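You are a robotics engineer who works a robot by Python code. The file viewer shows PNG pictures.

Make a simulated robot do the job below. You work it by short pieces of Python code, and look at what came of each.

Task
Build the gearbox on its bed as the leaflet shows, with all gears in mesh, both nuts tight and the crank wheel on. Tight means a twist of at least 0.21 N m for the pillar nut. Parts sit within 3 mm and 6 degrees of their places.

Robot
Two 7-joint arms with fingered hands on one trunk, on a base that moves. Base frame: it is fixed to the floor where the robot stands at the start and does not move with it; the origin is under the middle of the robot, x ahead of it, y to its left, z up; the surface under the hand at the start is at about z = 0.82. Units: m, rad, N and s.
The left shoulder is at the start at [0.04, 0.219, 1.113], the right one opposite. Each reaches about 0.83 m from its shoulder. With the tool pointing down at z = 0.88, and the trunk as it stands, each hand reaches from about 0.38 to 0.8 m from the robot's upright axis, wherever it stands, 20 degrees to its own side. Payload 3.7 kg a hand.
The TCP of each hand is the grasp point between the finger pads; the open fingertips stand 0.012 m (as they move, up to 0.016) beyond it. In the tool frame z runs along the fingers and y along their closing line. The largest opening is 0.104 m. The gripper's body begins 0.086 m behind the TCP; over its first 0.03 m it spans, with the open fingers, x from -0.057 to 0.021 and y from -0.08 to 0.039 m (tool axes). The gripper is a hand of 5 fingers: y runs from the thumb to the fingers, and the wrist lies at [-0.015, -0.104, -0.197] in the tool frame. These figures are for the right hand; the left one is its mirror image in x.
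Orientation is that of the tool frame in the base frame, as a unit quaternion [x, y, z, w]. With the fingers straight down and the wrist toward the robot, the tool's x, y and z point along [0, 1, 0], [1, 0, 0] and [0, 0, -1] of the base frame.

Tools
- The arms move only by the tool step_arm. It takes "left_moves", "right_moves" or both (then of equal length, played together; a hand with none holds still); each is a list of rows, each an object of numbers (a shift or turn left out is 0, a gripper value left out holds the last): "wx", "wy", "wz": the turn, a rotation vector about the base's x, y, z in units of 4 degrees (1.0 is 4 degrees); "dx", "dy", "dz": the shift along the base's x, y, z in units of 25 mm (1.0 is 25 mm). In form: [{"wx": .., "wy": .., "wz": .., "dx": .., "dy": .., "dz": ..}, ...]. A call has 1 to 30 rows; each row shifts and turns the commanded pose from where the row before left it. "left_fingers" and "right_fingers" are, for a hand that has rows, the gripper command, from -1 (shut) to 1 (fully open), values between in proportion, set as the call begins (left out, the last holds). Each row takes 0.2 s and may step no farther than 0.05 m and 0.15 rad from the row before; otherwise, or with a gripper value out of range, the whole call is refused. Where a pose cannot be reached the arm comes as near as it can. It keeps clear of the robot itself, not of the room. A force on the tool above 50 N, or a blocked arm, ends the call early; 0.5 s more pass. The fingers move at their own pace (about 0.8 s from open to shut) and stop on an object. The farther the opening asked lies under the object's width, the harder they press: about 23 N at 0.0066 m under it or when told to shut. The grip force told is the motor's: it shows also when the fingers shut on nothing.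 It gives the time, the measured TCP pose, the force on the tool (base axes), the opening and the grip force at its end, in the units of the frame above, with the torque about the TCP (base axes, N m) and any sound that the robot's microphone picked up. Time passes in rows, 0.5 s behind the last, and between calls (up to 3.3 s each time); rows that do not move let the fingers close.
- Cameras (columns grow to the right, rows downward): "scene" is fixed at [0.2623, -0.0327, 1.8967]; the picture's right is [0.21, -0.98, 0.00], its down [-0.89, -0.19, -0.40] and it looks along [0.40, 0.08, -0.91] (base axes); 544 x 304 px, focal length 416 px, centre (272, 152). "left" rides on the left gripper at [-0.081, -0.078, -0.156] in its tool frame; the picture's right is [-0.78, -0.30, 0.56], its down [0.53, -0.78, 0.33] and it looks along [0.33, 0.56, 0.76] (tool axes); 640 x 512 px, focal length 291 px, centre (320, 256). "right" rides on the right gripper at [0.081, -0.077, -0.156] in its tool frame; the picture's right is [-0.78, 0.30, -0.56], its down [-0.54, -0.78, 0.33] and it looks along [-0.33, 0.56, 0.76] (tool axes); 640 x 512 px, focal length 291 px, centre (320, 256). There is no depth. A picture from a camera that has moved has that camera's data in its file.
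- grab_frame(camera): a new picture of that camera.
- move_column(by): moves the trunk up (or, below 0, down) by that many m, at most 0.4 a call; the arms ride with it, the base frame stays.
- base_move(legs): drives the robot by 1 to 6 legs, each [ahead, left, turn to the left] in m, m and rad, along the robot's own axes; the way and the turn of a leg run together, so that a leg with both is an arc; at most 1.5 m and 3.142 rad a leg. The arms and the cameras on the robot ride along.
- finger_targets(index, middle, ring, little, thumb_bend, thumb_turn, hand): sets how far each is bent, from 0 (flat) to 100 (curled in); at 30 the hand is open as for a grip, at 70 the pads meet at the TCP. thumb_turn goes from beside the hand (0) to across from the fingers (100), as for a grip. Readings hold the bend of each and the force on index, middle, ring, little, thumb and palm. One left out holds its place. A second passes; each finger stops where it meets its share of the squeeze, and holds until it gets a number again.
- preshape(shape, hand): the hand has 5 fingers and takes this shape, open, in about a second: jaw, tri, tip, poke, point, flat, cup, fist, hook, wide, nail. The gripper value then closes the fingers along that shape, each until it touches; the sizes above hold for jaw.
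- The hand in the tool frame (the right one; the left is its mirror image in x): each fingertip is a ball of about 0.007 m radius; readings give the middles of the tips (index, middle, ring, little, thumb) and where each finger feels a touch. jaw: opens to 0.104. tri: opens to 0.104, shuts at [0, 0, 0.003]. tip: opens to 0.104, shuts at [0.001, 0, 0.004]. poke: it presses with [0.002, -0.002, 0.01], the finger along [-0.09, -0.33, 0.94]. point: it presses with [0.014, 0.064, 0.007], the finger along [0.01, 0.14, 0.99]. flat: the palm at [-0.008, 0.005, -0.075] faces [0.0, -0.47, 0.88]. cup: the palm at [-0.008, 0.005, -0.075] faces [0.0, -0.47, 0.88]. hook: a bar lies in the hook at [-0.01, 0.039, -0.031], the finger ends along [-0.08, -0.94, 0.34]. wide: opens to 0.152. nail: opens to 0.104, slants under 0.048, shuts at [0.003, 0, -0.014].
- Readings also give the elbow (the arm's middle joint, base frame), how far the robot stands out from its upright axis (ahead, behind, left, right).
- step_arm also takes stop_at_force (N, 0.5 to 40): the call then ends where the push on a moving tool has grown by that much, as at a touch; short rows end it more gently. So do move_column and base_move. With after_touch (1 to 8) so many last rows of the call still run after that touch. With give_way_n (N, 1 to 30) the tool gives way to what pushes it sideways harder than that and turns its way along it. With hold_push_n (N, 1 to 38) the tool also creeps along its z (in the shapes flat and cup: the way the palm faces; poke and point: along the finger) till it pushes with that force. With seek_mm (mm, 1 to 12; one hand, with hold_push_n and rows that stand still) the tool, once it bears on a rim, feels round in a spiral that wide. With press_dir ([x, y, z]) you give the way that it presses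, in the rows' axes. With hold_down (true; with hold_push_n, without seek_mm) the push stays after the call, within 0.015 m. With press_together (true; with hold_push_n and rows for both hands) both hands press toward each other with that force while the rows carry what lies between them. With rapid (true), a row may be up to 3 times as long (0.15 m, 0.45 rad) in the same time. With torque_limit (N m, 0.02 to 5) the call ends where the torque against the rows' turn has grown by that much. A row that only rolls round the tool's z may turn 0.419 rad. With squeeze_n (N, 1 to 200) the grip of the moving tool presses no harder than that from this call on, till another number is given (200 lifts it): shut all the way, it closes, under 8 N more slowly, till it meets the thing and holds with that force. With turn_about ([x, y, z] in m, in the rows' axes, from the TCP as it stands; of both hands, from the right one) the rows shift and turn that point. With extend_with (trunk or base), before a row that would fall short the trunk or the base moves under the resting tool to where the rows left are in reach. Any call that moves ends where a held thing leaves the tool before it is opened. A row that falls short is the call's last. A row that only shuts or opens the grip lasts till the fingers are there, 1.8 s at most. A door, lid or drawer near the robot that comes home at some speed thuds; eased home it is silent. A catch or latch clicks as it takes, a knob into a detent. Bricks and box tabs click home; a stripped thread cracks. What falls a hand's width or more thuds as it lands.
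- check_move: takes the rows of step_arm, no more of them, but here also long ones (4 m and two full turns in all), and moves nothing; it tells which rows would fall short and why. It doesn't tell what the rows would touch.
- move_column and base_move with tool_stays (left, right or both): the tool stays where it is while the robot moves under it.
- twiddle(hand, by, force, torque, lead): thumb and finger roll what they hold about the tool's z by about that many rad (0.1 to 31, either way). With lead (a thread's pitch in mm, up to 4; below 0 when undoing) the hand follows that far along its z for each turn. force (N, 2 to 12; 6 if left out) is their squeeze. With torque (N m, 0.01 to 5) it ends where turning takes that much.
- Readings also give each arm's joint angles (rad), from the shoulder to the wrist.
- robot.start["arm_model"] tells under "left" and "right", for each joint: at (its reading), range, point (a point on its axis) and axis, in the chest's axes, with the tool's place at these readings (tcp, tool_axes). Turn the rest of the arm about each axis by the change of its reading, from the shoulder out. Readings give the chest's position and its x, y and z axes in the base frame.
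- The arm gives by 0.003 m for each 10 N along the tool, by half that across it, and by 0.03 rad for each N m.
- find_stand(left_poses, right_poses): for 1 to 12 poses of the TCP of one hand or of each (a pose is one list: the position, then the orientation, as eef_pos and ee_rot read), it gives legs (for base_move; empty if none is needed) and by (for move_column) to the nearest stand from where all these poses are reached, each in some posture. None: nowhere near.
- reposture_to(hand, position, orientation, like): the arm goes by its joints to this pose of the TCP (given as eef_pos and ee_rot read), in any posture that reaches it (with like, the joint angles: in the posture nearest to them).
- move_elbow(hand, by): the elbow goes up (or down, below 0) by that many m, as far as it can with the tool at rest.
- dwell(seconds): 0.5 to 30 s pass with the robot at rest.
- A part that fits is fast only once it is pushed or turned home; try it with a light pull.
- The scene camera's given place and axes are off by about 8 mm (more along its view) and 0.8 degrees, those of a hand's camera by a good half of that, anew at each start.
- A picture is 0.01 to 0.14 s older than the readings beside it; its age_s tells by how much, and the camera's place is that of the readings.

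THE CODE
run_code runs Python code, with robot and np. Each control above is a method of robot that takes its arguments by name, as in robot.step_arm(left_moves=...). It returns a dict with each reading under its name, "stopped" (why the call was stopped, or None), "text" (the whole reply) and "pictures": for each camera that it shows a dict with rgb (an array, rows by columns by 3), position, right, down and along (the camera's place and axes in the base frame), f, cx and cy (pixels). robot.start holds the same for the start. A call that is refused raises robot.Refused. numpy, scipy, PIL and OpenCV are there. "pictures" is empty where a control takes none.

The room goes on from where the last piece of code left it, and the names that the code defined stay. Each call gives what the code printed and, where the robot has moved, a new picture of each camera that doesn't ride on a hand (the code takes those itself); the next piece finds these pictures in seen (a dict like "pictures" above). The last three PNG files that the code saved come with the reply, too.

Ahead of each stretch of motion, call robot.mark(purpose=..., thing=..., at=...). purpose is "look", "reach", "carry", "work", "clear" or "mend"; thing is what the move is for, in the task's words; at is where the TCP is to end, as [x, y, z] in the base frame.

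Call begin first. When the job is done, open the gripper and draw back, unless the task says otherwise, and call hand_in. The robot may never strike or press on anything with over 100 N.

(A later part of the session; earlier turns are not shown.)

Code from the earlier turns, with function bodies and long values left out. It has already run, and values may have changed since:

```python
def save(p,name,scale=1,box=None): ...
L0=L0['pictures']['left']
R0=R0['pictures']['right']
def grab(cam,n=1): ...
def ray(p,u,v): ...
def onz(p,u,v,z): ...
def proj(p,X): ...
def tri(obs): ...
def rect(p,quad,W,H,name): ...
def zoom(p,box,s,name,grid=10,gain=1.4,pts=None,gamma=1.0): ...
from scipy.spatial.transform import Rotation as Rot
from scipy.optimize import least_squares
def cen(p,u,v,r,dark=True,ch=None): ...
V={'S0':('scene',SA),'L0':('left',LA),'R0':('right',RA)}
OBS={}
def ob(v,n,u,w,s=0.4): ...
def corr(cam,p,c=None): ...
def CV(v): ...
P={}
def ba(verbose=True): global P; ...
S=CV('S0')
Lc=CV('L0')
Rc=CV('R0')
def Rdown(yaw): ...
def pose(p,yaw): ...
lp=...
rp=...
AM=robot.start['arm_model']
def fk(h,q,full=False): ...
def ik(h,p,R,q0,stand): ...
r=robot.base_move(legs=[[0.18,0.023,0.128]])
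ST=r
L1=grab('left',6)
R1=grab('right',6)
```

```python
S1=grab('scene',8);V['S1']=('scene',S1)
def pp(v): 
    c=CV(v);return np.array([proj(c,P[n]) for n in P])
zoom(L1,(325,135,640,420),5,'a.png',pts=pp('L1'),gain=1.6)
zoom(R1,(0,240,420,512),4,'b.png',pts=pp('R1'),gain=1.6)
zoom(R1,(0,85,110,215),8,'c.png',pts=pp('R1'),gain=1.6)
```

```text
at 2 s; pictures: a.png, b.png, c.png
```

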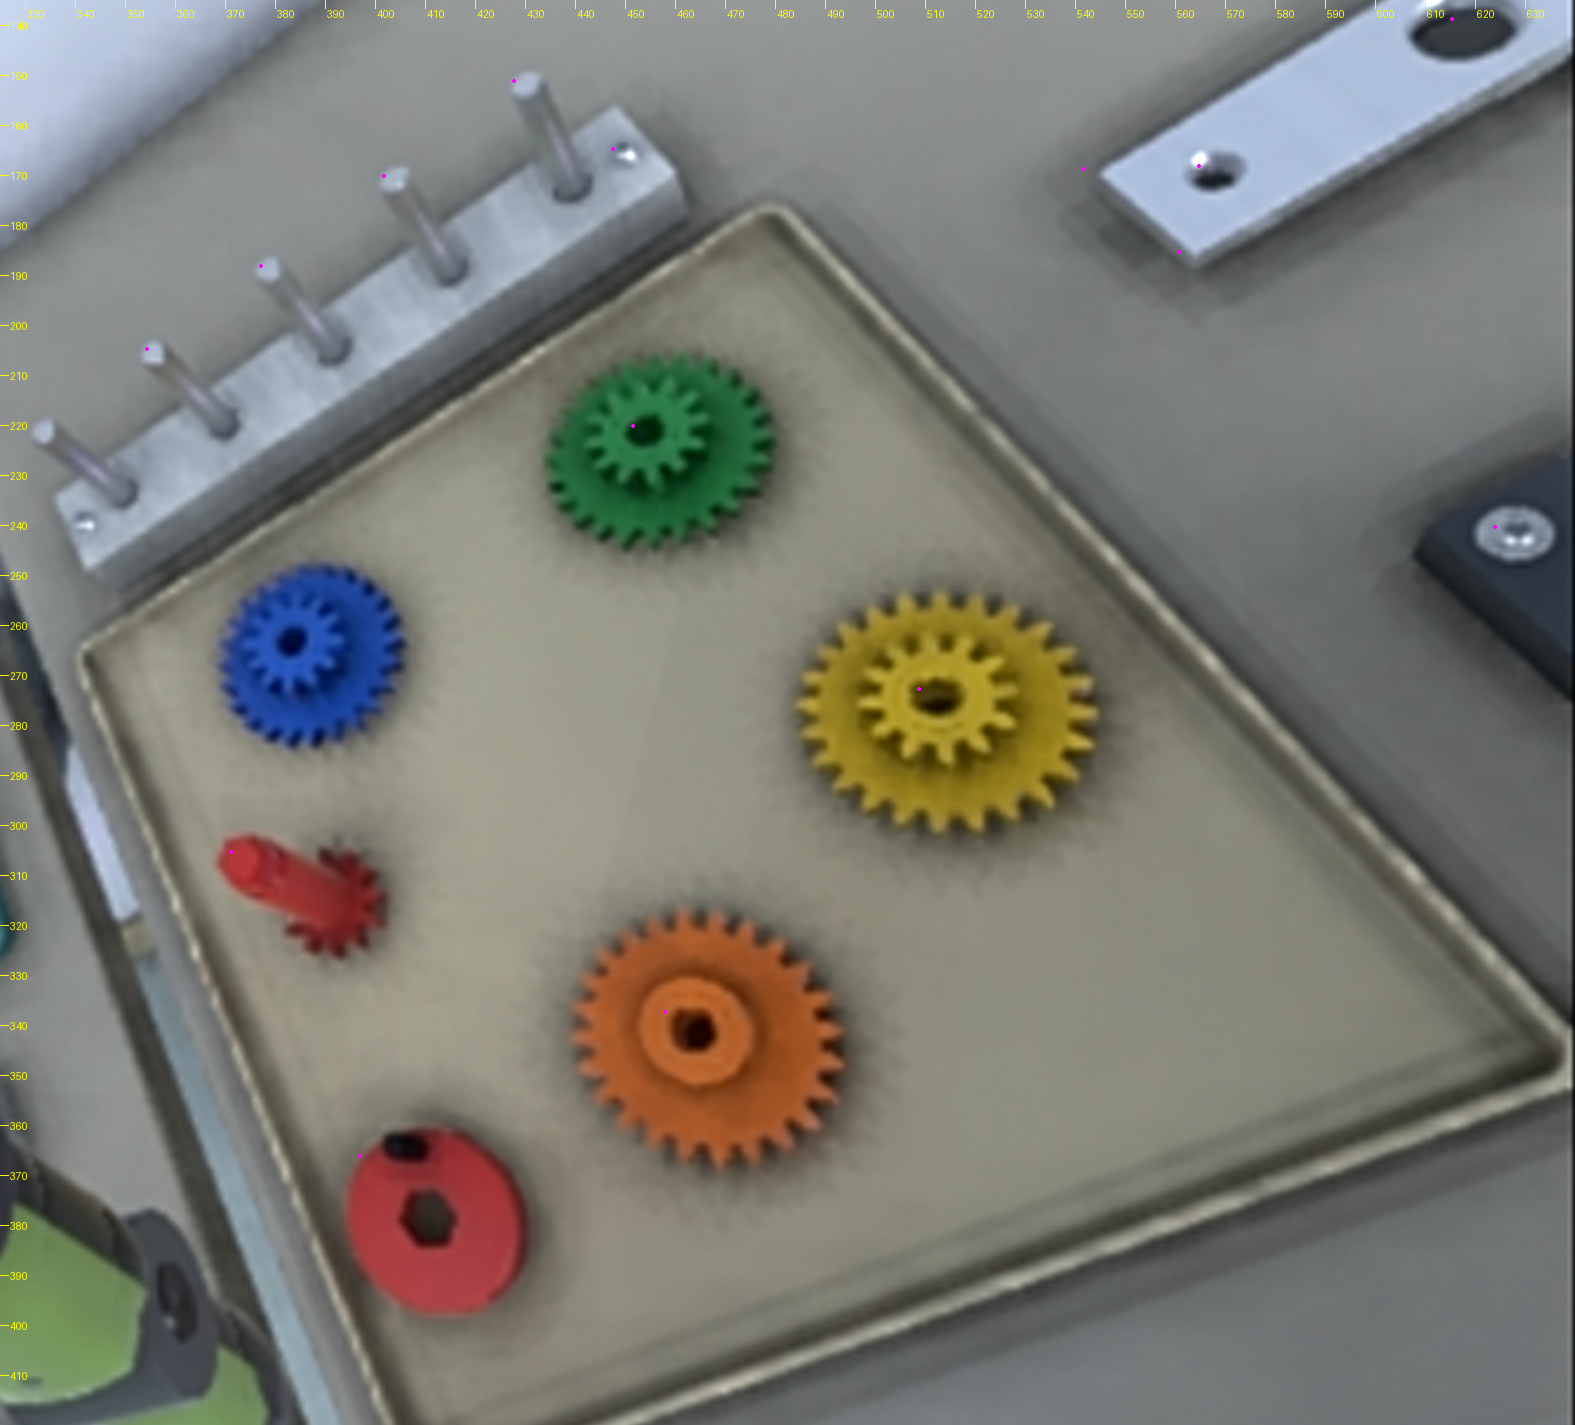

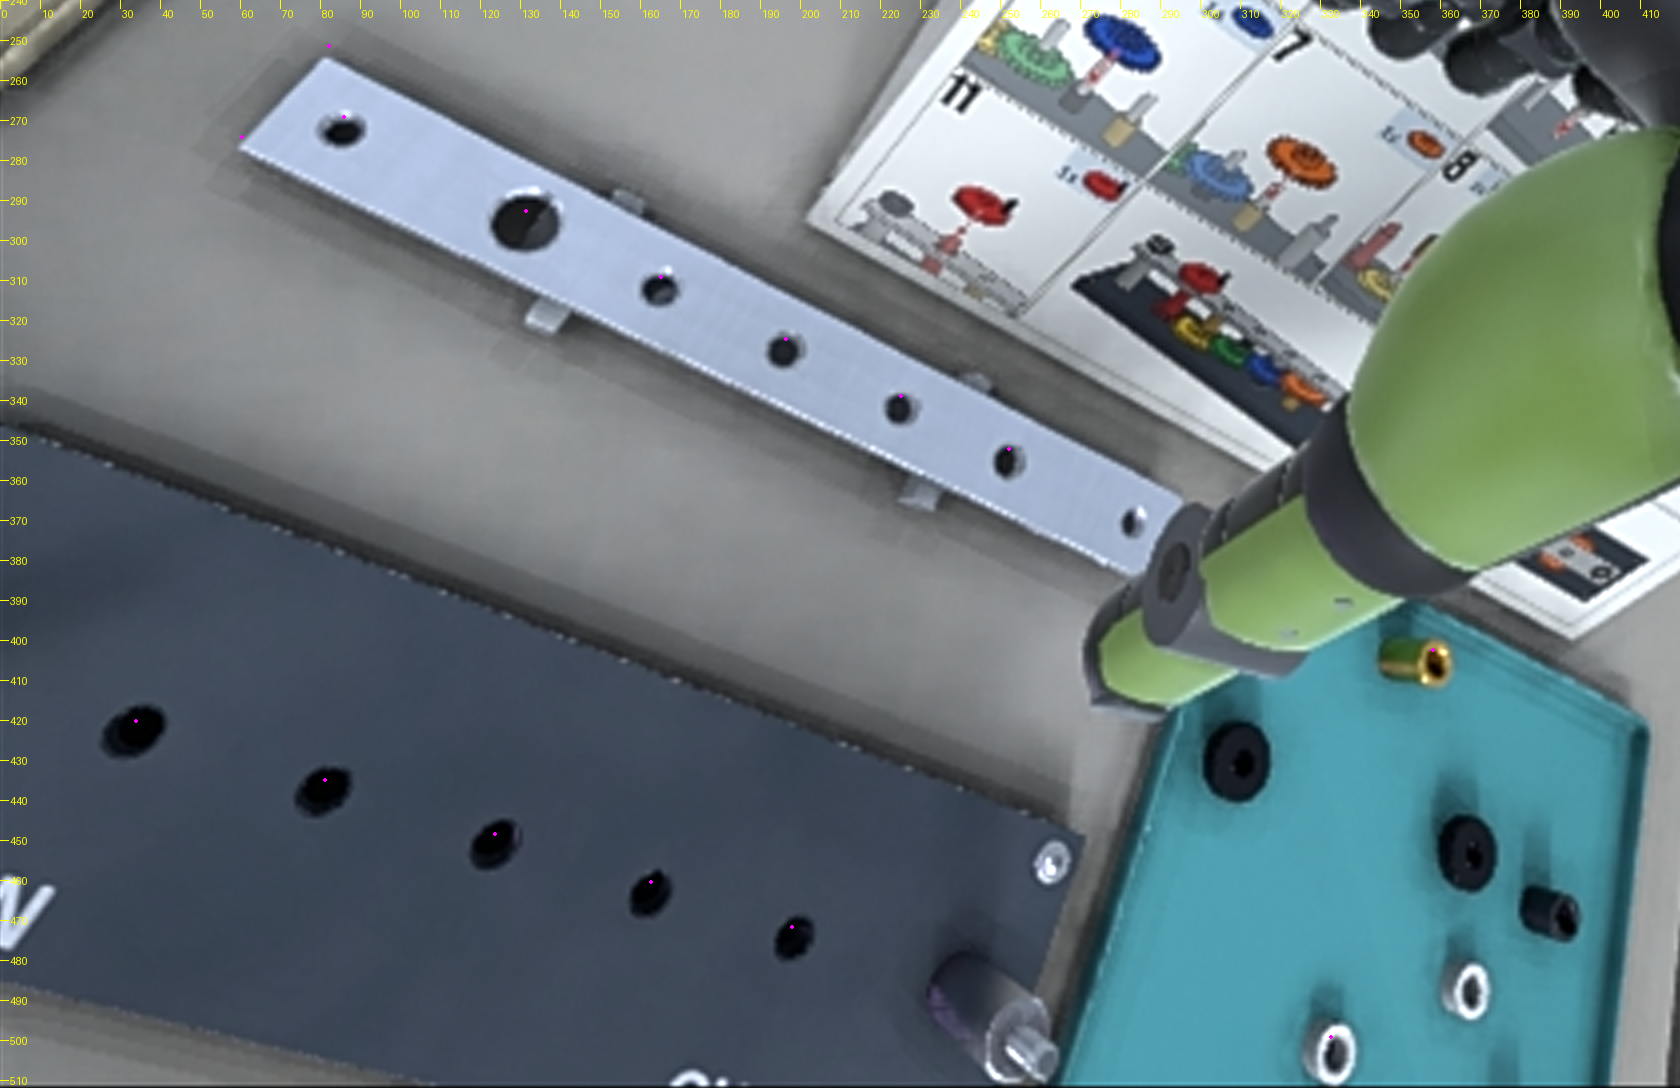

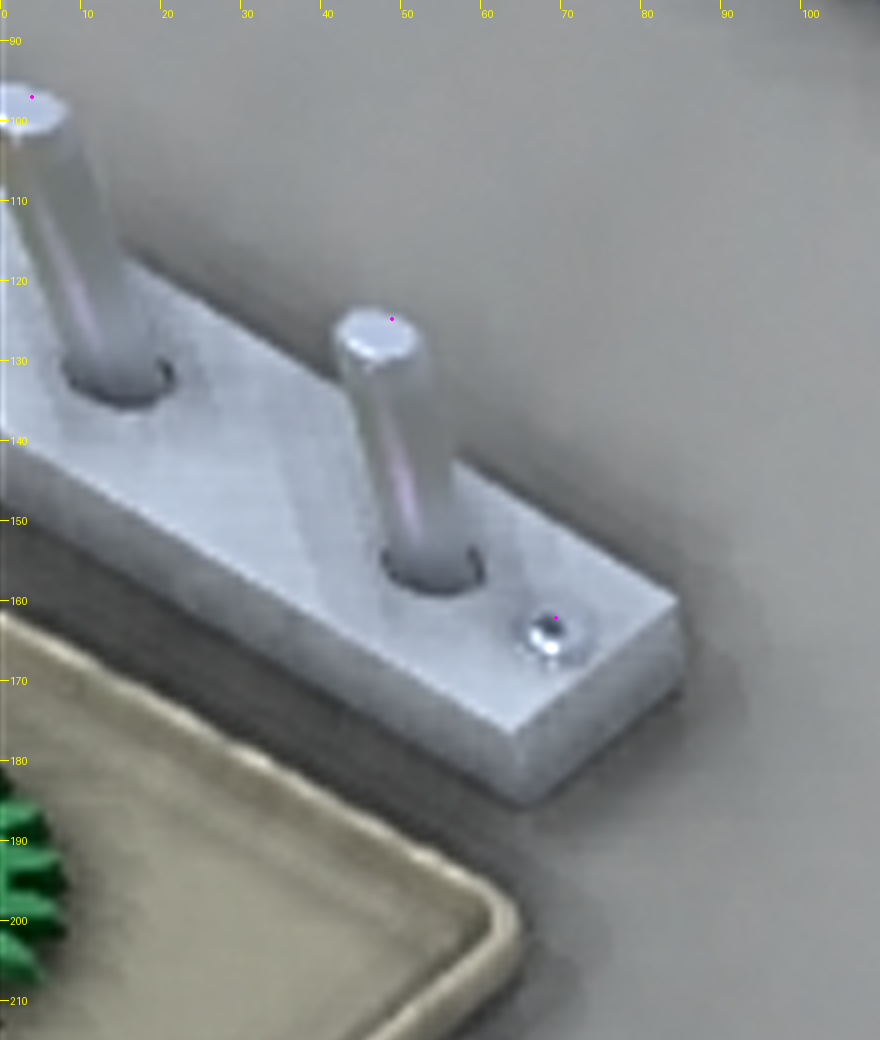

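```python
def obz(v,box,s,lst,sig=0.35):
    for n,a,b in lst: ob(v,n,box[0]+a/s,box[1]+b/s,sig)
obz('L1',(325,135),5,[('r1',44,431),('r2',153,352),('r3',268,268),('r4',395,178),('r5',527,83),('rs',625,154),('green',645,431),('blue',292,641),('yellow',937,696),('orange',694,1030),('crank',428,1219),('red',239,862),('bs1',1515,532),('b0',1215,170),('bc1',1100,175),('bc2',1195,259)])
obz('R1',(0,240),4,[('b0',342,129),('b1',526,219),('b2',661,287),('b3',786,349),('b4',901,408),('b5',1009,461),('b6',1134,521),('bc1',326,57),('bc2',239,147),('bs3',1051,861),('brassA',1434,664),('whiteA',1335,1053),('whiteB',1470,990),('nutB',1241,763),('nutA',1471,855),('blackA',1564,918),('p2',1041,1058)])
obz('R1',(0,85),8,[('r5',376,334),('r4',24,107),('rs',552,633)])
for n,a,b in [('h1',133,731),('h2',323,791),('h3',494,844),('h4',649,894),('h5',794,938)]: ob('R1',n,*cen(R1,a/4,240+b/4,10),0.25)
obz('R0',(0,100),4,[('bs3',1056,785),('bs4',993,979),('b6',1096,549),('nutB',1210,739),('p2',1058,828)])
obz('S0',(200,115),6,[('whiteB',1296,401),('nutA',1256,299),('blackA',1378,324)])
zoom(S1,(200,120,380,220),8,'a.png')
zoom(S1,(90,105,210,205),8,'b.png')
del OBS[('S0','crank')]
ba()
```

```text
rms 0.16 [(('S0', 'p1'), array([-0.2, -1.2]))]
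scene [ 0.003   0.0004  0.0139 -0.0122 -0.0048  0.0137]
left [-0.0031 -0.0014  0.0019  0.0029 -0.0127 -0.0038]
right [ 0.0001  0.0023 -0.0011 -0.0028  0.0011  0.0019]
b0 [0.7293 0.1954 0.8509]
b1 [0.736  0.1397 0.8516]
b2 [0.7415 0.0951 0.8521]
b3 [0.7473 0.0505 0.8517]
b4 [0.7524 0.0061 0.8526]
b5 [ 0.7583 -0.0386  0.8521]
b6 [ 0.7669 -0.0955  0.849 ]
bc1 [0.7437 0.214  0.8496]
bc2 [0.7105 0.2098 0.8486]
blackA [ 0.7329 -0.3582  0.849 ]
blue [0.7174 0.4591 0.8536]
brassA [ 0.786  -0.244   0.8602]
bs1 [0.6192 0.1982 0.8487]
bs2 [0.5397 0.1886 0.8502]
bs3 [ 0.6599 -0.1252  0.8483]
crank [0.5457 0.4781 0.846 ]
green [0.731  0.3391 0.8532]
h1 [0.5887 0.1206 0.8472]
h2 [0.5944 0.0759 0.8472]
h3 [0.5999 0.0314 0.8472]
h4 [ 0.6056 -0.0132  0.8472]
h5 [ 0.6113 -0.0578  0.8472]
nutA [ 0.7351 -0.3054  0.8434]
nutB [ 0.7165 -0.1814  0.8473]
orange [0.5709 0.3946 0.8524]
p1 [0.5813 0.1765 0.9169]
p2 [ 0.6186 -0.1136  0.9153]
r1 [0.7992 0.5001 0.9082]
r2 [0.8051 0.4561 0.9076]
r3 [0.8112 0.4122 0.9076]
r4 [0.8169 0.3676 0.9077]
r5 [0.8222 0.3236 0.9076]
red [0.6379 0.479  0.9037]
rs [0.8248 0.3066 0.8523]
whiteA [ 0.6526 -0.2697  0.8402]
whiteB [ 0.6931 -0.3276  0.8385]
yellow [0.6283 0.3096 0.8532]
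at 2 s; pictures: a.png, b.png
```

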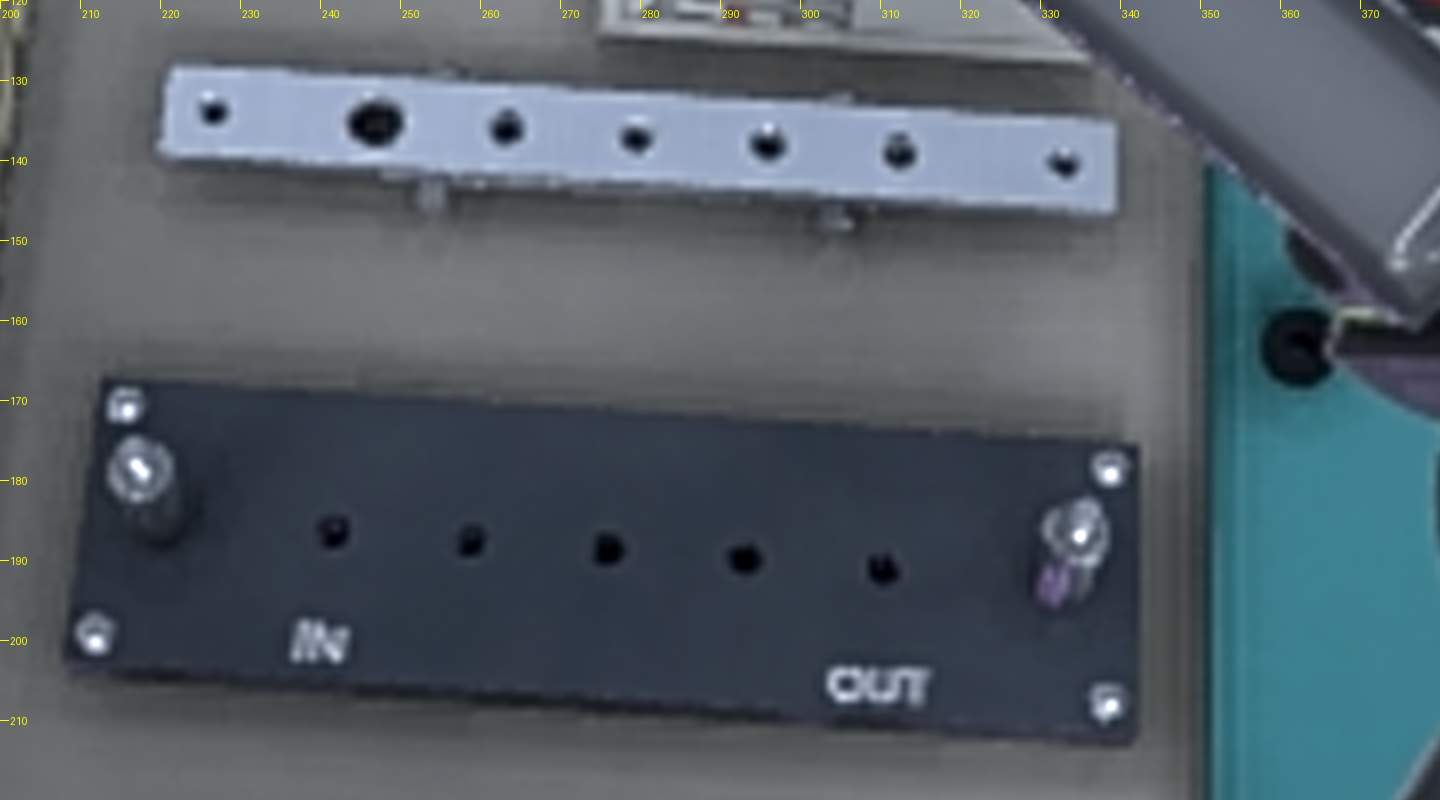

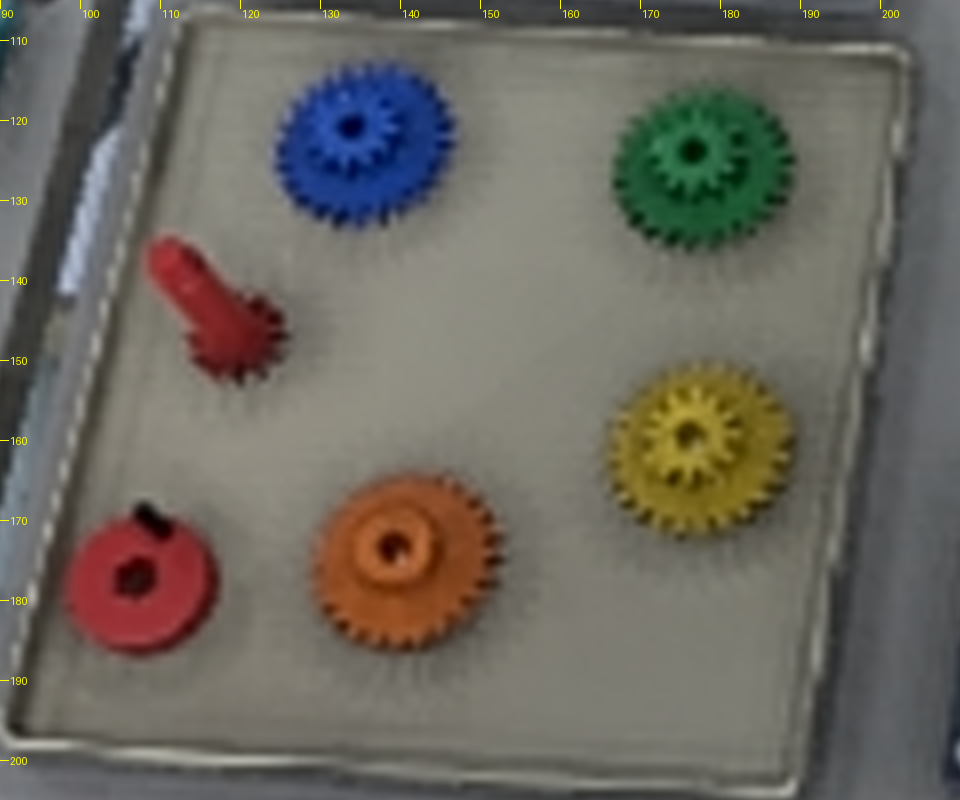

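```python
from scipy.interpolate import PchipInterpolator
YB=7.25
def tcp(h): return np.array(ST[h+'_eef_pos'],float)
def rot(h): return Rot.from_quat(ST[h+'_ee_rot'])
def mkrow(d,w): return dict(dx=float(d[0]/.025),dy=float(d[1]/.025),dz=float(d[2]/.025),wx=float(np.degrees(w[0])/4),wy=float(np.degrees(w[1])/4),wz=float(np.degrees(w[2])/4))
def path(h,wps,R1=None,n=None,vmax=0.04,wmax=0.12,p0=None,R0=None,rspan=(0,1),ease=True):
    p0=tcp(h) if p0 is None else np.array(p0);R0=rot(h) if R0 is None else R0
    W=np.array([p0]+[np.array(w,float) for w in wps])
    d=np.r_[0,np.cumsum(np.linalg.norm(np.diff(W,axis=0),axis=1)+1e-6)]
    f=PchipInterpolator(d/d[-1],W,axis=0)
    rv=(R1*R0.inv()).as_rotvec() if R1 is not None else np.zeros(3)
    for N in ([n] if n else range(1,31)):
        t=np.linspace(0,1,N+1);s=0.35*t+0.65*(3*t**2-2*t**3) if ease else t
        pts=f(s);dp=np.diff(pts,axis=0);ds=np.diff(np.clip((s-rspan[0])/(rspan[1]-rspan[0]),0,1))
        if np.linalg.norm(dp,axis=1).max()<=vmax and ds.max()*np.linalg.norm(rv)<=wmax: break
    return [mkrow(dp[i],rv*ds[i]) for i in range(N)]
def show(r,hs):
    s='t=%.1f stopped=%s'%(r['clock'],r['stopped'])
    for h in hs:
        e=(rot(h)*Rdown(0).inv()).as_euler('xyz',degrees=True)
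        s+='\n %s p=%s rpy=%s F=%s T=%s gap=%s grip=%s ff=%s q=%s'%(h,r[h+'_eef_pos'],e.round(2),r[h+'_contact_force'],r[h+'_ft_torque'],r[h+'_finger_gap'],r[h+'_grasp_force'],r[h+'_finger forces'],np.round(r[h+'_joint angles'],2))
    known=set(robot.start.keys())
    for l in r['text'].split('\n'):
        if l.split(':')[0] not in known: s+='\n  >> '+l
    print(s)
def step(h,rows,f=None,quiet=False,**kw):
    global ST
    a={h+'_moves':rows}
    if f is not None: a[h+'_fingers']=float(f)
    r=robot.step_arm(**a,**kw);ST=r
    if not quiet: show(r,[h])
    return r
def step2(lr,rr,lf=None,rf=None,**kw):
    global ST
    n=max(len(lr),len(rr));Z=mkrow([0,0,0],[0,0,0])
    a=dict(left_moves=lr+[Z]*(n-len(lr)),right_moves=rr+[Z]*(n-len(rr)))
    if lf is not None:a['left_fingers']=float(lf)
    if rf is not None:a['right_fingers']=float(rf)
    r=robot.step_arm(**a,**kw);ST=r;show(r,['left','right']);return r
ZR=mkrow([0,0,0],[0,0,0])
def gv(gap): return float(np.clip(gap/0.104*2-1,-1,1))
stand=(0.179,0.0363,0.129,1.1126)
for yaw in [7,30,45,60,75]:
    for p in [[0.6526,-0.27,0.98],[0.6526,-0.27,0.84],[0.733,-0.358,0.84],[0.786,-0.244,0.85],[0.6,0.031,0.86]]:
        q,e,er,m=ik('right',p,Rdown(yaw),AM['right']['at'],stand);print(yaw,p,round(e,4),q.round(2),m.min().round(2),m.argmin())
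lr=path('left',[[0.799,0.500,0.95]],Rdown(YB));print(len(lr),robot.check_move(left_moves=lr)['text'])
for yaw in [40,55]:
    rr=path('right',[[0.6526,-0.27,0.98]],Rdown(yaw));print(len(rr),robot.check_move(right_moves=rr)['text'])
```

```text
7 [0.6526, -0.27, 0.98] 0.0 [ 1.54  1.48 -1.31  2.12 -1.84  1.26 -2.47] 0.4 3
7 [0.6526, -0.27, 0.84] 0.0 [ 1.09  1.48 -1.33  2.11 -2.21  0.9  -2.29] 0.41 3
7 [0.733, -0.358, 0.84] 0.0 [ 1.38  1.39 -1.59  1.64 -1.85  0.75 -2.76] 0.24 6
7 [0.786, -0.244, 0.85] 0.0 [ 1.22  1.08 -1.3   1.6  -2.09  0.98 -2.52] 0.48 6
7 [0.6, 0.031, 0.86] 0.0 [ 1.67  0.5  -1.88  2.19 -2.3   1.43 -1.32] 0.33 3
30 [0.6526, -0.27, 0.98] 0.0019 [ 1.54  1.5  -1.31  2.   -1.57  1.14 -3.  ] 0.0 6
30 [0.6526, -0.27, 0.84] 0.0 [ 1.22  1.5  -1.47  1.98 -1.78  0.72 -3.  ] 0.0 6
30 [0.733, -0.358, 0.84] 0.0146 [ 2.16  1.3  -2.57  1.68 -1.68  0.48 -3.  ] 0.0 6
30 [0.786, -0.244, 0.85] 0.005 [ 1.79  1.07 -2.11  1.53 -1.57  0.58 -3.  ] 0.0 6
30 [0.6, 0.031, 0.86] 0.0 [ 1.53  0.67 -1.73  2.2  -2.34  1.21 -1.84] 0.31 3
45 [0.6526, -0.27, 0.98] 0.0213 [ 2.52  1.44 -2.37  2.07 -1.57  1.03 -3.  ] 0.0 6
45 [0.6526, -0.27, 0.84] 0.0156 [ 2.22  1.39 -2.57  2.02 -1.82  0.58 -3.  ] 0.0 6
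45 [0.733, -0.358, 0.84] 0.0291 [ 2.13  1.29 -2.57  1.74 -1.84  0.44 -3.  ] 0.0 2
45 [0.786, -0.244, 0.85] 0.0181 [ 2.07  0.95 -2.56  1.63 -1.57  0.32 -3.  ] 0.0 6
45 [0.6, 0.031, 0.86] 0.0 [ 1.52  0.74 -1.72  2.17 -2.23  1.02 -2.18] 0.35 3
60 [0.6526, -0.27, 0.98] 0.0408 [ 2.66  1.35 -2.57  2.14 -1.62  0.94 -3.  ] 0.0 2
60 [0.6526, -0.27, 0.84] 0.0332 [ 2.17  1.33 -2.57  2.06 -1.95  0.55 -3.  ] 0.0 2
60 [0.733, -0.358, 0.84] 0.0448 [ 2.08  1.28 -2.57  1.77 -2.02  0.37 -3.  ] 0.0 2
60 [0.786, -0.244, 0.85] 0.0302 [ 2.05  0.96 -2.57  1.69 -1.77  0.26 -3.  ] 0.0 6
60 [0.6, 0.031, 0.86] 0.0 [ 1.58  0.77 -1.79  2.1  -2.01  0.82 -2.56] 0.42 3
75 [0.6526, -0.27, 0.98] 0.0617 [ 2.61  1.27 -2.57  2.2  -1.71  0.89 -3.  ] 0.0 2
75 [0.6526, -0.27, 0.84] 0.0518 [ 2.12  1.27 -2.57  2.09 -2.09  0.51 -3.  ] 0.0 2
75 [0.733, -0.358, 0.84] 0.0614 [ 1.99  1.27 -2.57  1.76 -2.26  0.2  -3.  ] 0.0 2
75 [0.786, -0.244, 0.85] 0.0425 [ 2.02  0.97 -2.57  1.72 -1.99  0.19 -3.  ] 0.0 2
75 [0.6, 0.031, 0.86] 0.0003 [ 1.92  0.65 -2.21  2.01 -1.57  0.44 -3.  ] 0.0 6
10 every row is in reach
left fingertips at the last pose, as now bent (base frame): [[0.858, 0.5, 0.948], [0.857, 0.517, 0.947], [0.855, 0.534, 0.951], [0.85, 0.549, 0.97], [0.741, 0.491, 0.948]]
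12 right hand would fall short: row 10, 11, 12 (row 10: joint 7 at its end (1 is at the shoulder); short by 0.015 m and 0.035 rad; another posture of the arm reaches the last pose; with extend_with the robot looks for a place from which the rows are in reach)
right fingertips at the last pose, as now bent (base frame): [[0.693, -0.229, 0.978], [0.705, -0.242, 0.977], [0.716, -0.255, 0.981], [0.724, -0.267, 1.0], [0.607, -0.309, 0.979]]
12 right hand would fall short: row 8, 9, 10, 11, 12 (row 8: joint 7 at its end (1 is at the shoulder); short by 0.007 m and 0.017 rad; another posture of the arm reaches the last pose; with extend_with the robot looks for a place from which the rows are in reach)
right fingertips at the last pose, as now bent (base frame): [[0.681, -0.22, 0.978], [0.695, -0.229, 0.977], [0.709, -0.239, 0.981], [0.72, -0.249, 1.0], [0.619, -0.319, 0.979]]
at 2 s; pictures: scene
```

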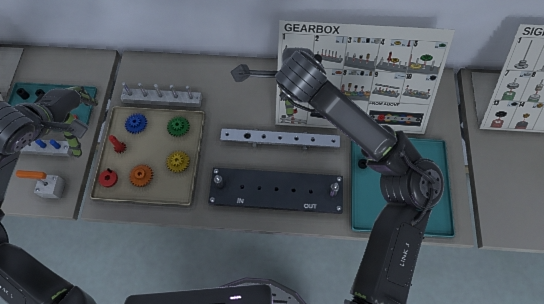

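```python
def camtool(h,p,r):
    T=np.array(r[h+'_eef_pos']);R=Rot.from_quat(r[h+'_ee_rot']).as_matrix()
    return R.T@(p['position']-T),R.T@np.array([p['right'],p['down'],p['along']]).T
CT={'left':camtool('left',L1,ST),'right':camtool('right',R1,ST)};print(CT)
def vcam(h,T,R):
    t,A=CT[h];B=R.as_matrix()@A
    return corr(h,dict(position=np.array(T)+R.apply(t),right=B[:,0],down=B[:,1],along=B[:,2],f=291.1,cx=320,cy=256))
for T,yaw,roll in [([0.655,-0.255,0.97],15,20),([0.655,-0.255,0.97],15,28),([0.655,-0.255,0.98],10,25)]:
    R=Rot.from_euler('x',roll,degrees=True)*Rdown(yaw);c=vcam('right',T,R)
    print(c['position'].round(3),[proj(c,P[n]).round() for n in ['h1','h3','h5','p1']])
    rr=path('right',[T],R);print(len(rr),robot.check_move(right_moves=rr)['text'])
    print(ik('right',T,R,AM['right']['at'],stand)[0].round(2))
```

```text
{'left': (array([-0.08098948, -0.07607433, -0.15356054]), array([[-0.77625692,  0.53377047,  0.33533821],
       [-0.29350472, -0.77685478,  0.55715248],
       [ 0.55793057,  0.33412188,  0.75964338]])), 'right': (array([ 0.08163462, -0.07689898, -0.15646126]), array([[-0.77533833, -0.53555294, -0.33480047],
       [ 0.29629008, -0.77654331,  0.55612204],
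       [-0.55780973,  0.33196973,  0.76068039]]))}
[ 0.558 -0.255  1.137] [array([-77., 184.]), array([  5., 230.]), array([ 87., 275.]), array([-210.,   82.])]
11 every row is in reach
right fingertips at the last pose, as now bent (base frame): [[0.709, -0.236, 0.975], [0.715, -0.251, 0.969], [0.719, -0.267, 0.967], [0.721, -0.288, 0.98], [0.598, -0.27, 0.964]]
[-0.03  1.41  0.24  2.   -1.55  1.04 -2.77]
[ 0.558 -0.278  1.135] [array([-27., 230.]), array([ 39., 263.]), array([109., 298.]), array([-130.,  154.])]
11 every row is in reach
right fingertips at the last pose, as now bent (base frame): [[0.709, -0.236, 0.978], [0.715, -0.25, 0.97], [0.719, -0.267, 0.966], [0.721, -0.289, 0.975], [0.598, -0.269, 0.962]]
[ 1.37  1.64 -1.34  1.95 -1.24  0.75 -2.93]
[ 0.563 -0.262  1.15 ] [array([-62., 239.]), array([ 17., 272.]), array([ 98., 305.]), array([-192.,  162.])]
11 every row is in reach
right fingertips at the last pose, as now bent (base frame): [[0.711, -0.241, 0.985], [0.715, -0.255, 0.977], [0.718, -0.272, 0.974], [0.718, -0.294, 0.985], [0.597, -0.264, 0.975]]
[-0.03  1.36  0.3   1.99 -1.56  1.09 -2.68]
at 2 s; pictures: scene
```

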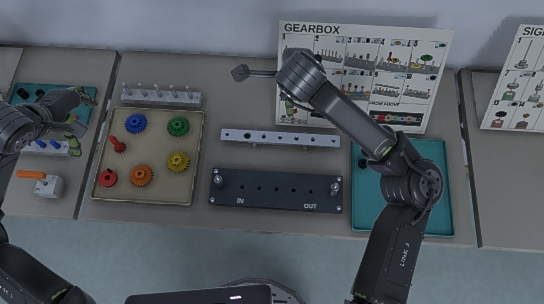

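```python
g=robot.grab_frame(camera='left');print(g.keys());print({k:v for k,v in g['pictures']['left'].items() if k!='rgb'})
print({k:v for k,v in L1.items() if k!='rgb'})
print(camtool('left',L0,robot.start)[0],camtool('right',R0,robot.start)[0])
for i in range(3):
    g=robot.grab_frame(camera='left')['pictures']['left'];print(g['position'],g['along'])
print(ST['left_eef_pos'],ST['left_ee_rot'],type(ST['left_eef_pos']))
print([m for m in dir(robot) if not m.startswith('_')])
```

```text
dict_keys(['stopped', 'text', 'taken', 'pictures'])
{'position': array([0.5042, 0.3416, 1.2677]), 'right': array([-0.1944, -0.8093, -0.5543]), 'down': array([-0.8408,  0.4285, -0.3309]), 'along': array([ 0.5053,  0.4017, -0.7637]), 'f': 291.1, 'cx': 320.0, 'cy': 256.0, 'age_s': 0.086}
{'position': array([0.5042, 0.3416, 1.2677]), 'right': array([-0.1944, -0.8093, -0.5543]), 'down': array([-0.8408,  0.4285, -0.3309]), 'along': array([ 0.5053,  0.4017, -0.7637]), 'f': 291.1, 'cx': 320.0, 'cy': 256.0, 'age_s': 0.086}
[-0.08071155 -0.07573236 -0.15437919] [ 0.08212092 -0.07702092 -0.15607522]
[0.5042 0.3416 1.2677] [ 0.5053  0.4017 -0.7637]
[0.5042 0.3416 1.2677] [ 0.5053  0.4017 -0.7637]
[0.5042 0.3416 1.2677] [ 0.5053  0.4017 -0.7637]
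[0.5684, 0.4312, 1.1135] [0.66, 0.751, -0.003, -0.001] <class 'list'>
['Refused', 'start']
at 2 s; pictures: none, as the robot has not moved
```

```python
robot.mark(purpose='reach',thing='shaft',at=[0.799,0.500,0.945])
ST=robot.preshape(shape='tip',hand='left');print(ST['left_fingertips'],ST['left_finger_gap'],ST['left_bend'],ST['left_eef_pos'],ST['right_eef_pos'])
lr=path('left',[[0.77,0.492,1.0],[0.799,0.500,0.945]],Rdown(YB),n=12)
rr=path('right',[[0.63,-0.235,1.03]],Rot.from_euler('x',20,degrees=True)*Rdown(14),n=12)
r=step2(lr,rr,lf=gv(0.032))
print(r['left_fingertips'])
def shot(name,h,n=4):
    p=grab(h,n);p['st']=ST;V[name]=(h,p);return p
L2=shot('L2','left');R2=shot('R2','right')
print(camtool('left',L2,ST)[0],camtool('right',R2,ST)[0])
zoom(L2,(0,0,640,512),2.2,'l.png',pts=pp('L2'),grid=50);zoom(R2,(0,0,640,512),2.2,'r.png',pts=pp('R2'),grid=50)
```

```text
[[0.0004, 0.0582, 0.0015], [0.009, -0.0022, -0.0421], [0.0256, -0.0083, -0.0497], [0.0372, -0.0093, -0.055], [-0.0002, -0.0595, 0.0021]] 0.0979 [31.0, 90.0, 92.0, 92.0, 33.0, 97.0] [0.5681, 0.4313, 1.1137] [0.7361, 0.0232, 1.1261]
t=6.8 stopped=None
 left p=[0.7984, 0.4982, 0.9472] rpy=[-0.07  0.25  7.46] F=[-1.1, -0.5, -0.4] T=[-0.05, 0.02, -0.03] gap=0.0327 grip=0.0 ff=[0.0, 0.1, 0.0, 0.0, 0.0, 0.0] q=[ 1.31  0.68 -0.83  0.95  0.98 -1.25  0.11]
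 right p=[0.6297, -0.2374, 1.03] rpy=[19.66 -4.64 13.31] F=[-0.1, -0.2, 1.2] T=[-0.02, 0.0, -0.03] gap=0.1039 grip=0.1 ff=[0.0, 0.0, 0.0, 0.0, 0.0, 0.0] q=[ 1.    1.63 -0.7   2.09 -1.4   1.02 -2.64]
  >> left joints allow a turn about the tool's z of: [0.524, -1.396]
  >> right joints allow a turn about the tool's z of: [5.76, -0.175]
[[0.0003, 0.0231, 0.0045], [0.0083, -0.0042, -0.0467], [0.0248, -0.0066, -0.0544], [0.0369, -0.0076, -0.0612], [-0.0001, -0.0241, 0.0031]]
[-0.08049555 -0.07662672 -0.15287891] [ 0.08262009 -0.07889917 -0.15594304]
at 7 s; pictures: scene, l.png, r.png
```

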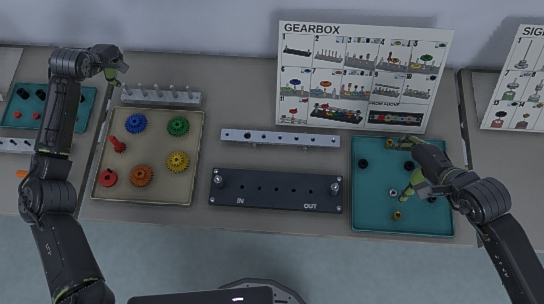

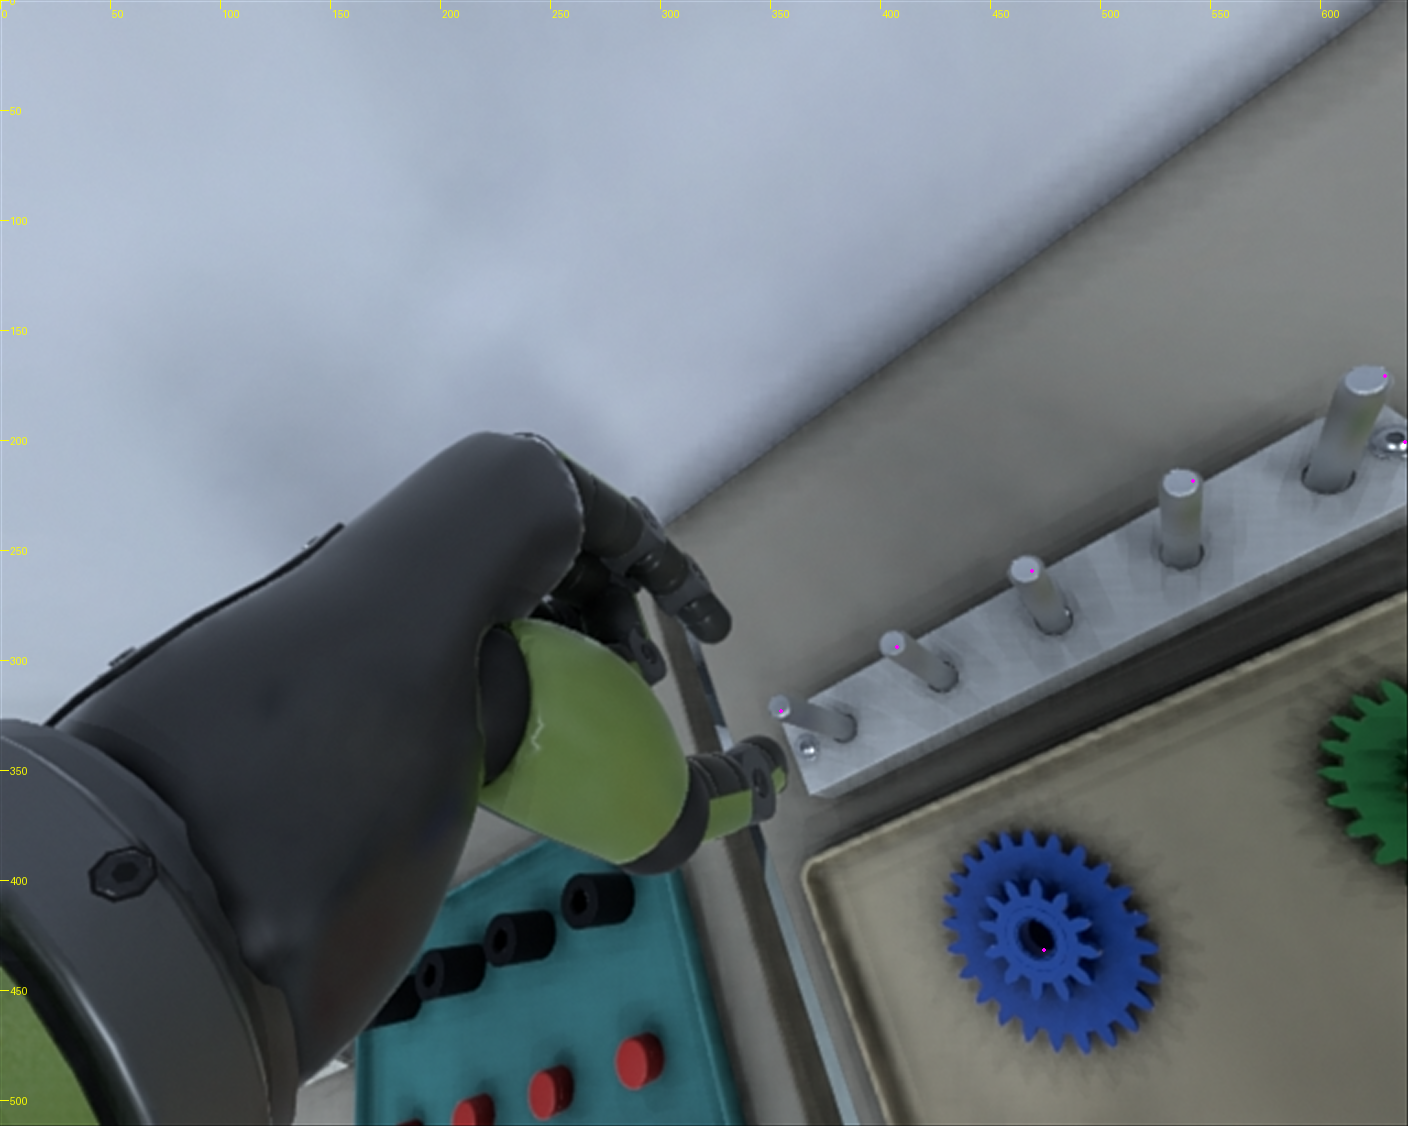

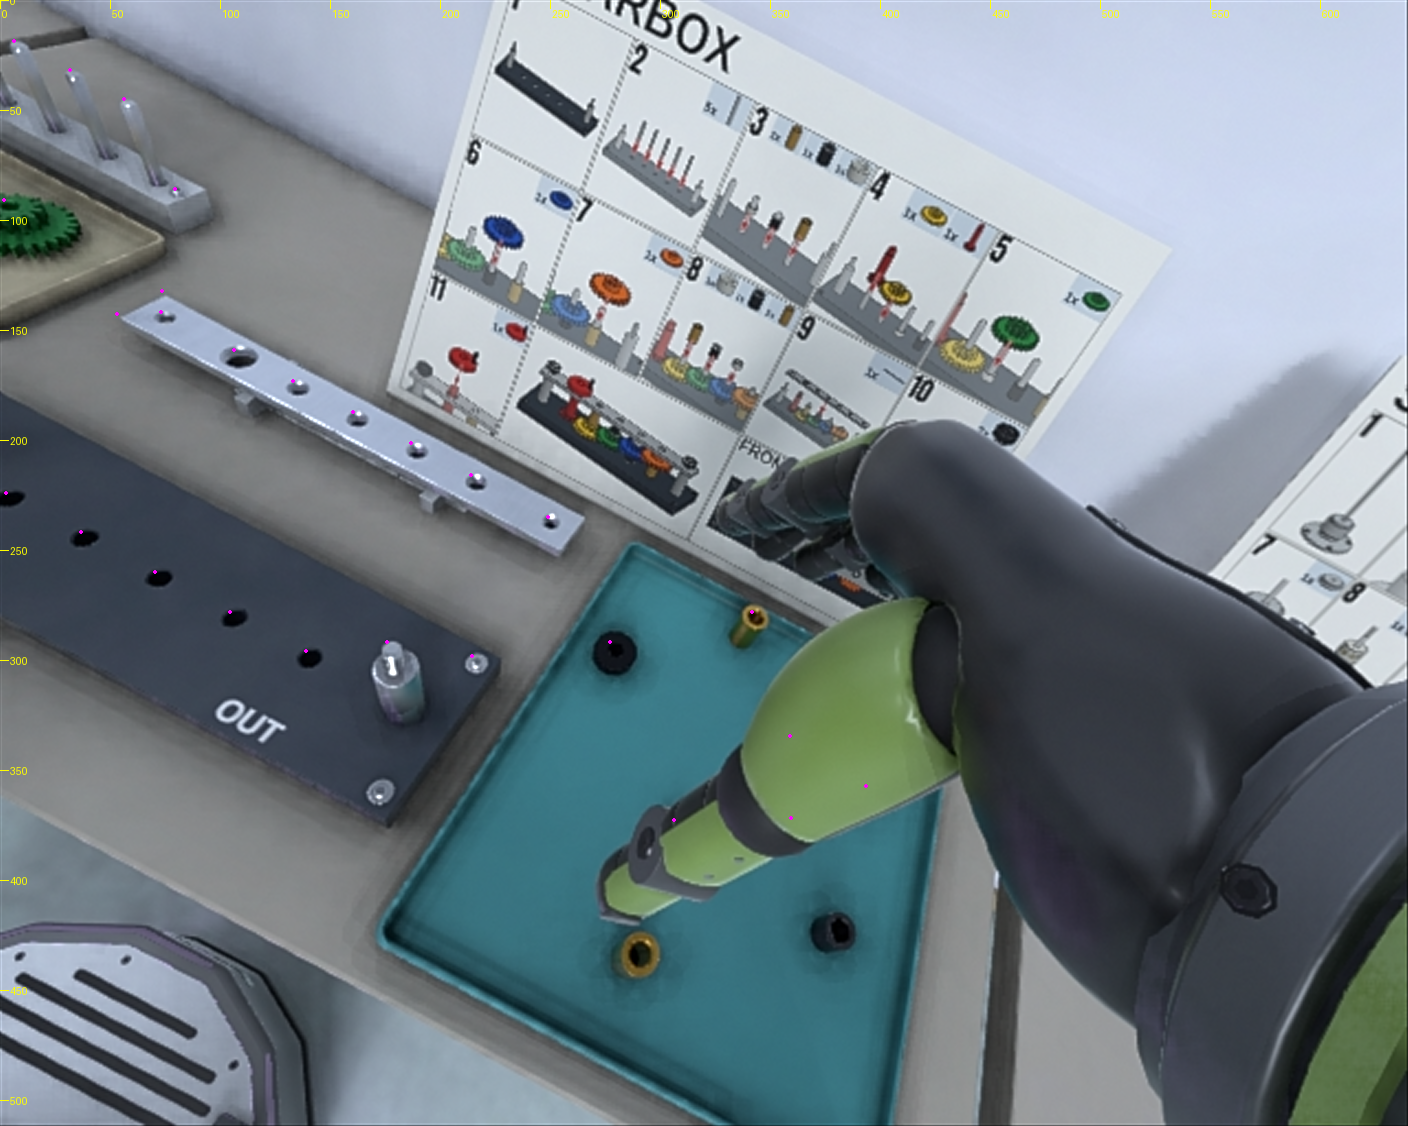

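```python
def tipsW(h,st): return np.array(st[h+'_eef_pos'])+Rot.from_quat(st[h+'_ee_rot']).apply(np.array(st[h+'_fingertips']))
tw=tipsW('left',ST)[[0,4]]
zoom(L2,(295,230,505,450),7,'a.png',pts=proj(CV('L2'),tw),gain=1.7)
zoom(L2,(490,150,640,290),7,'b.png',gain=1.7)
zoom(R2,(0,0,400,470),3.2,'c.png',gain=1.3,grid=20)
```

```text
at 7 s; pictures: a.png, b.png, c.png
```

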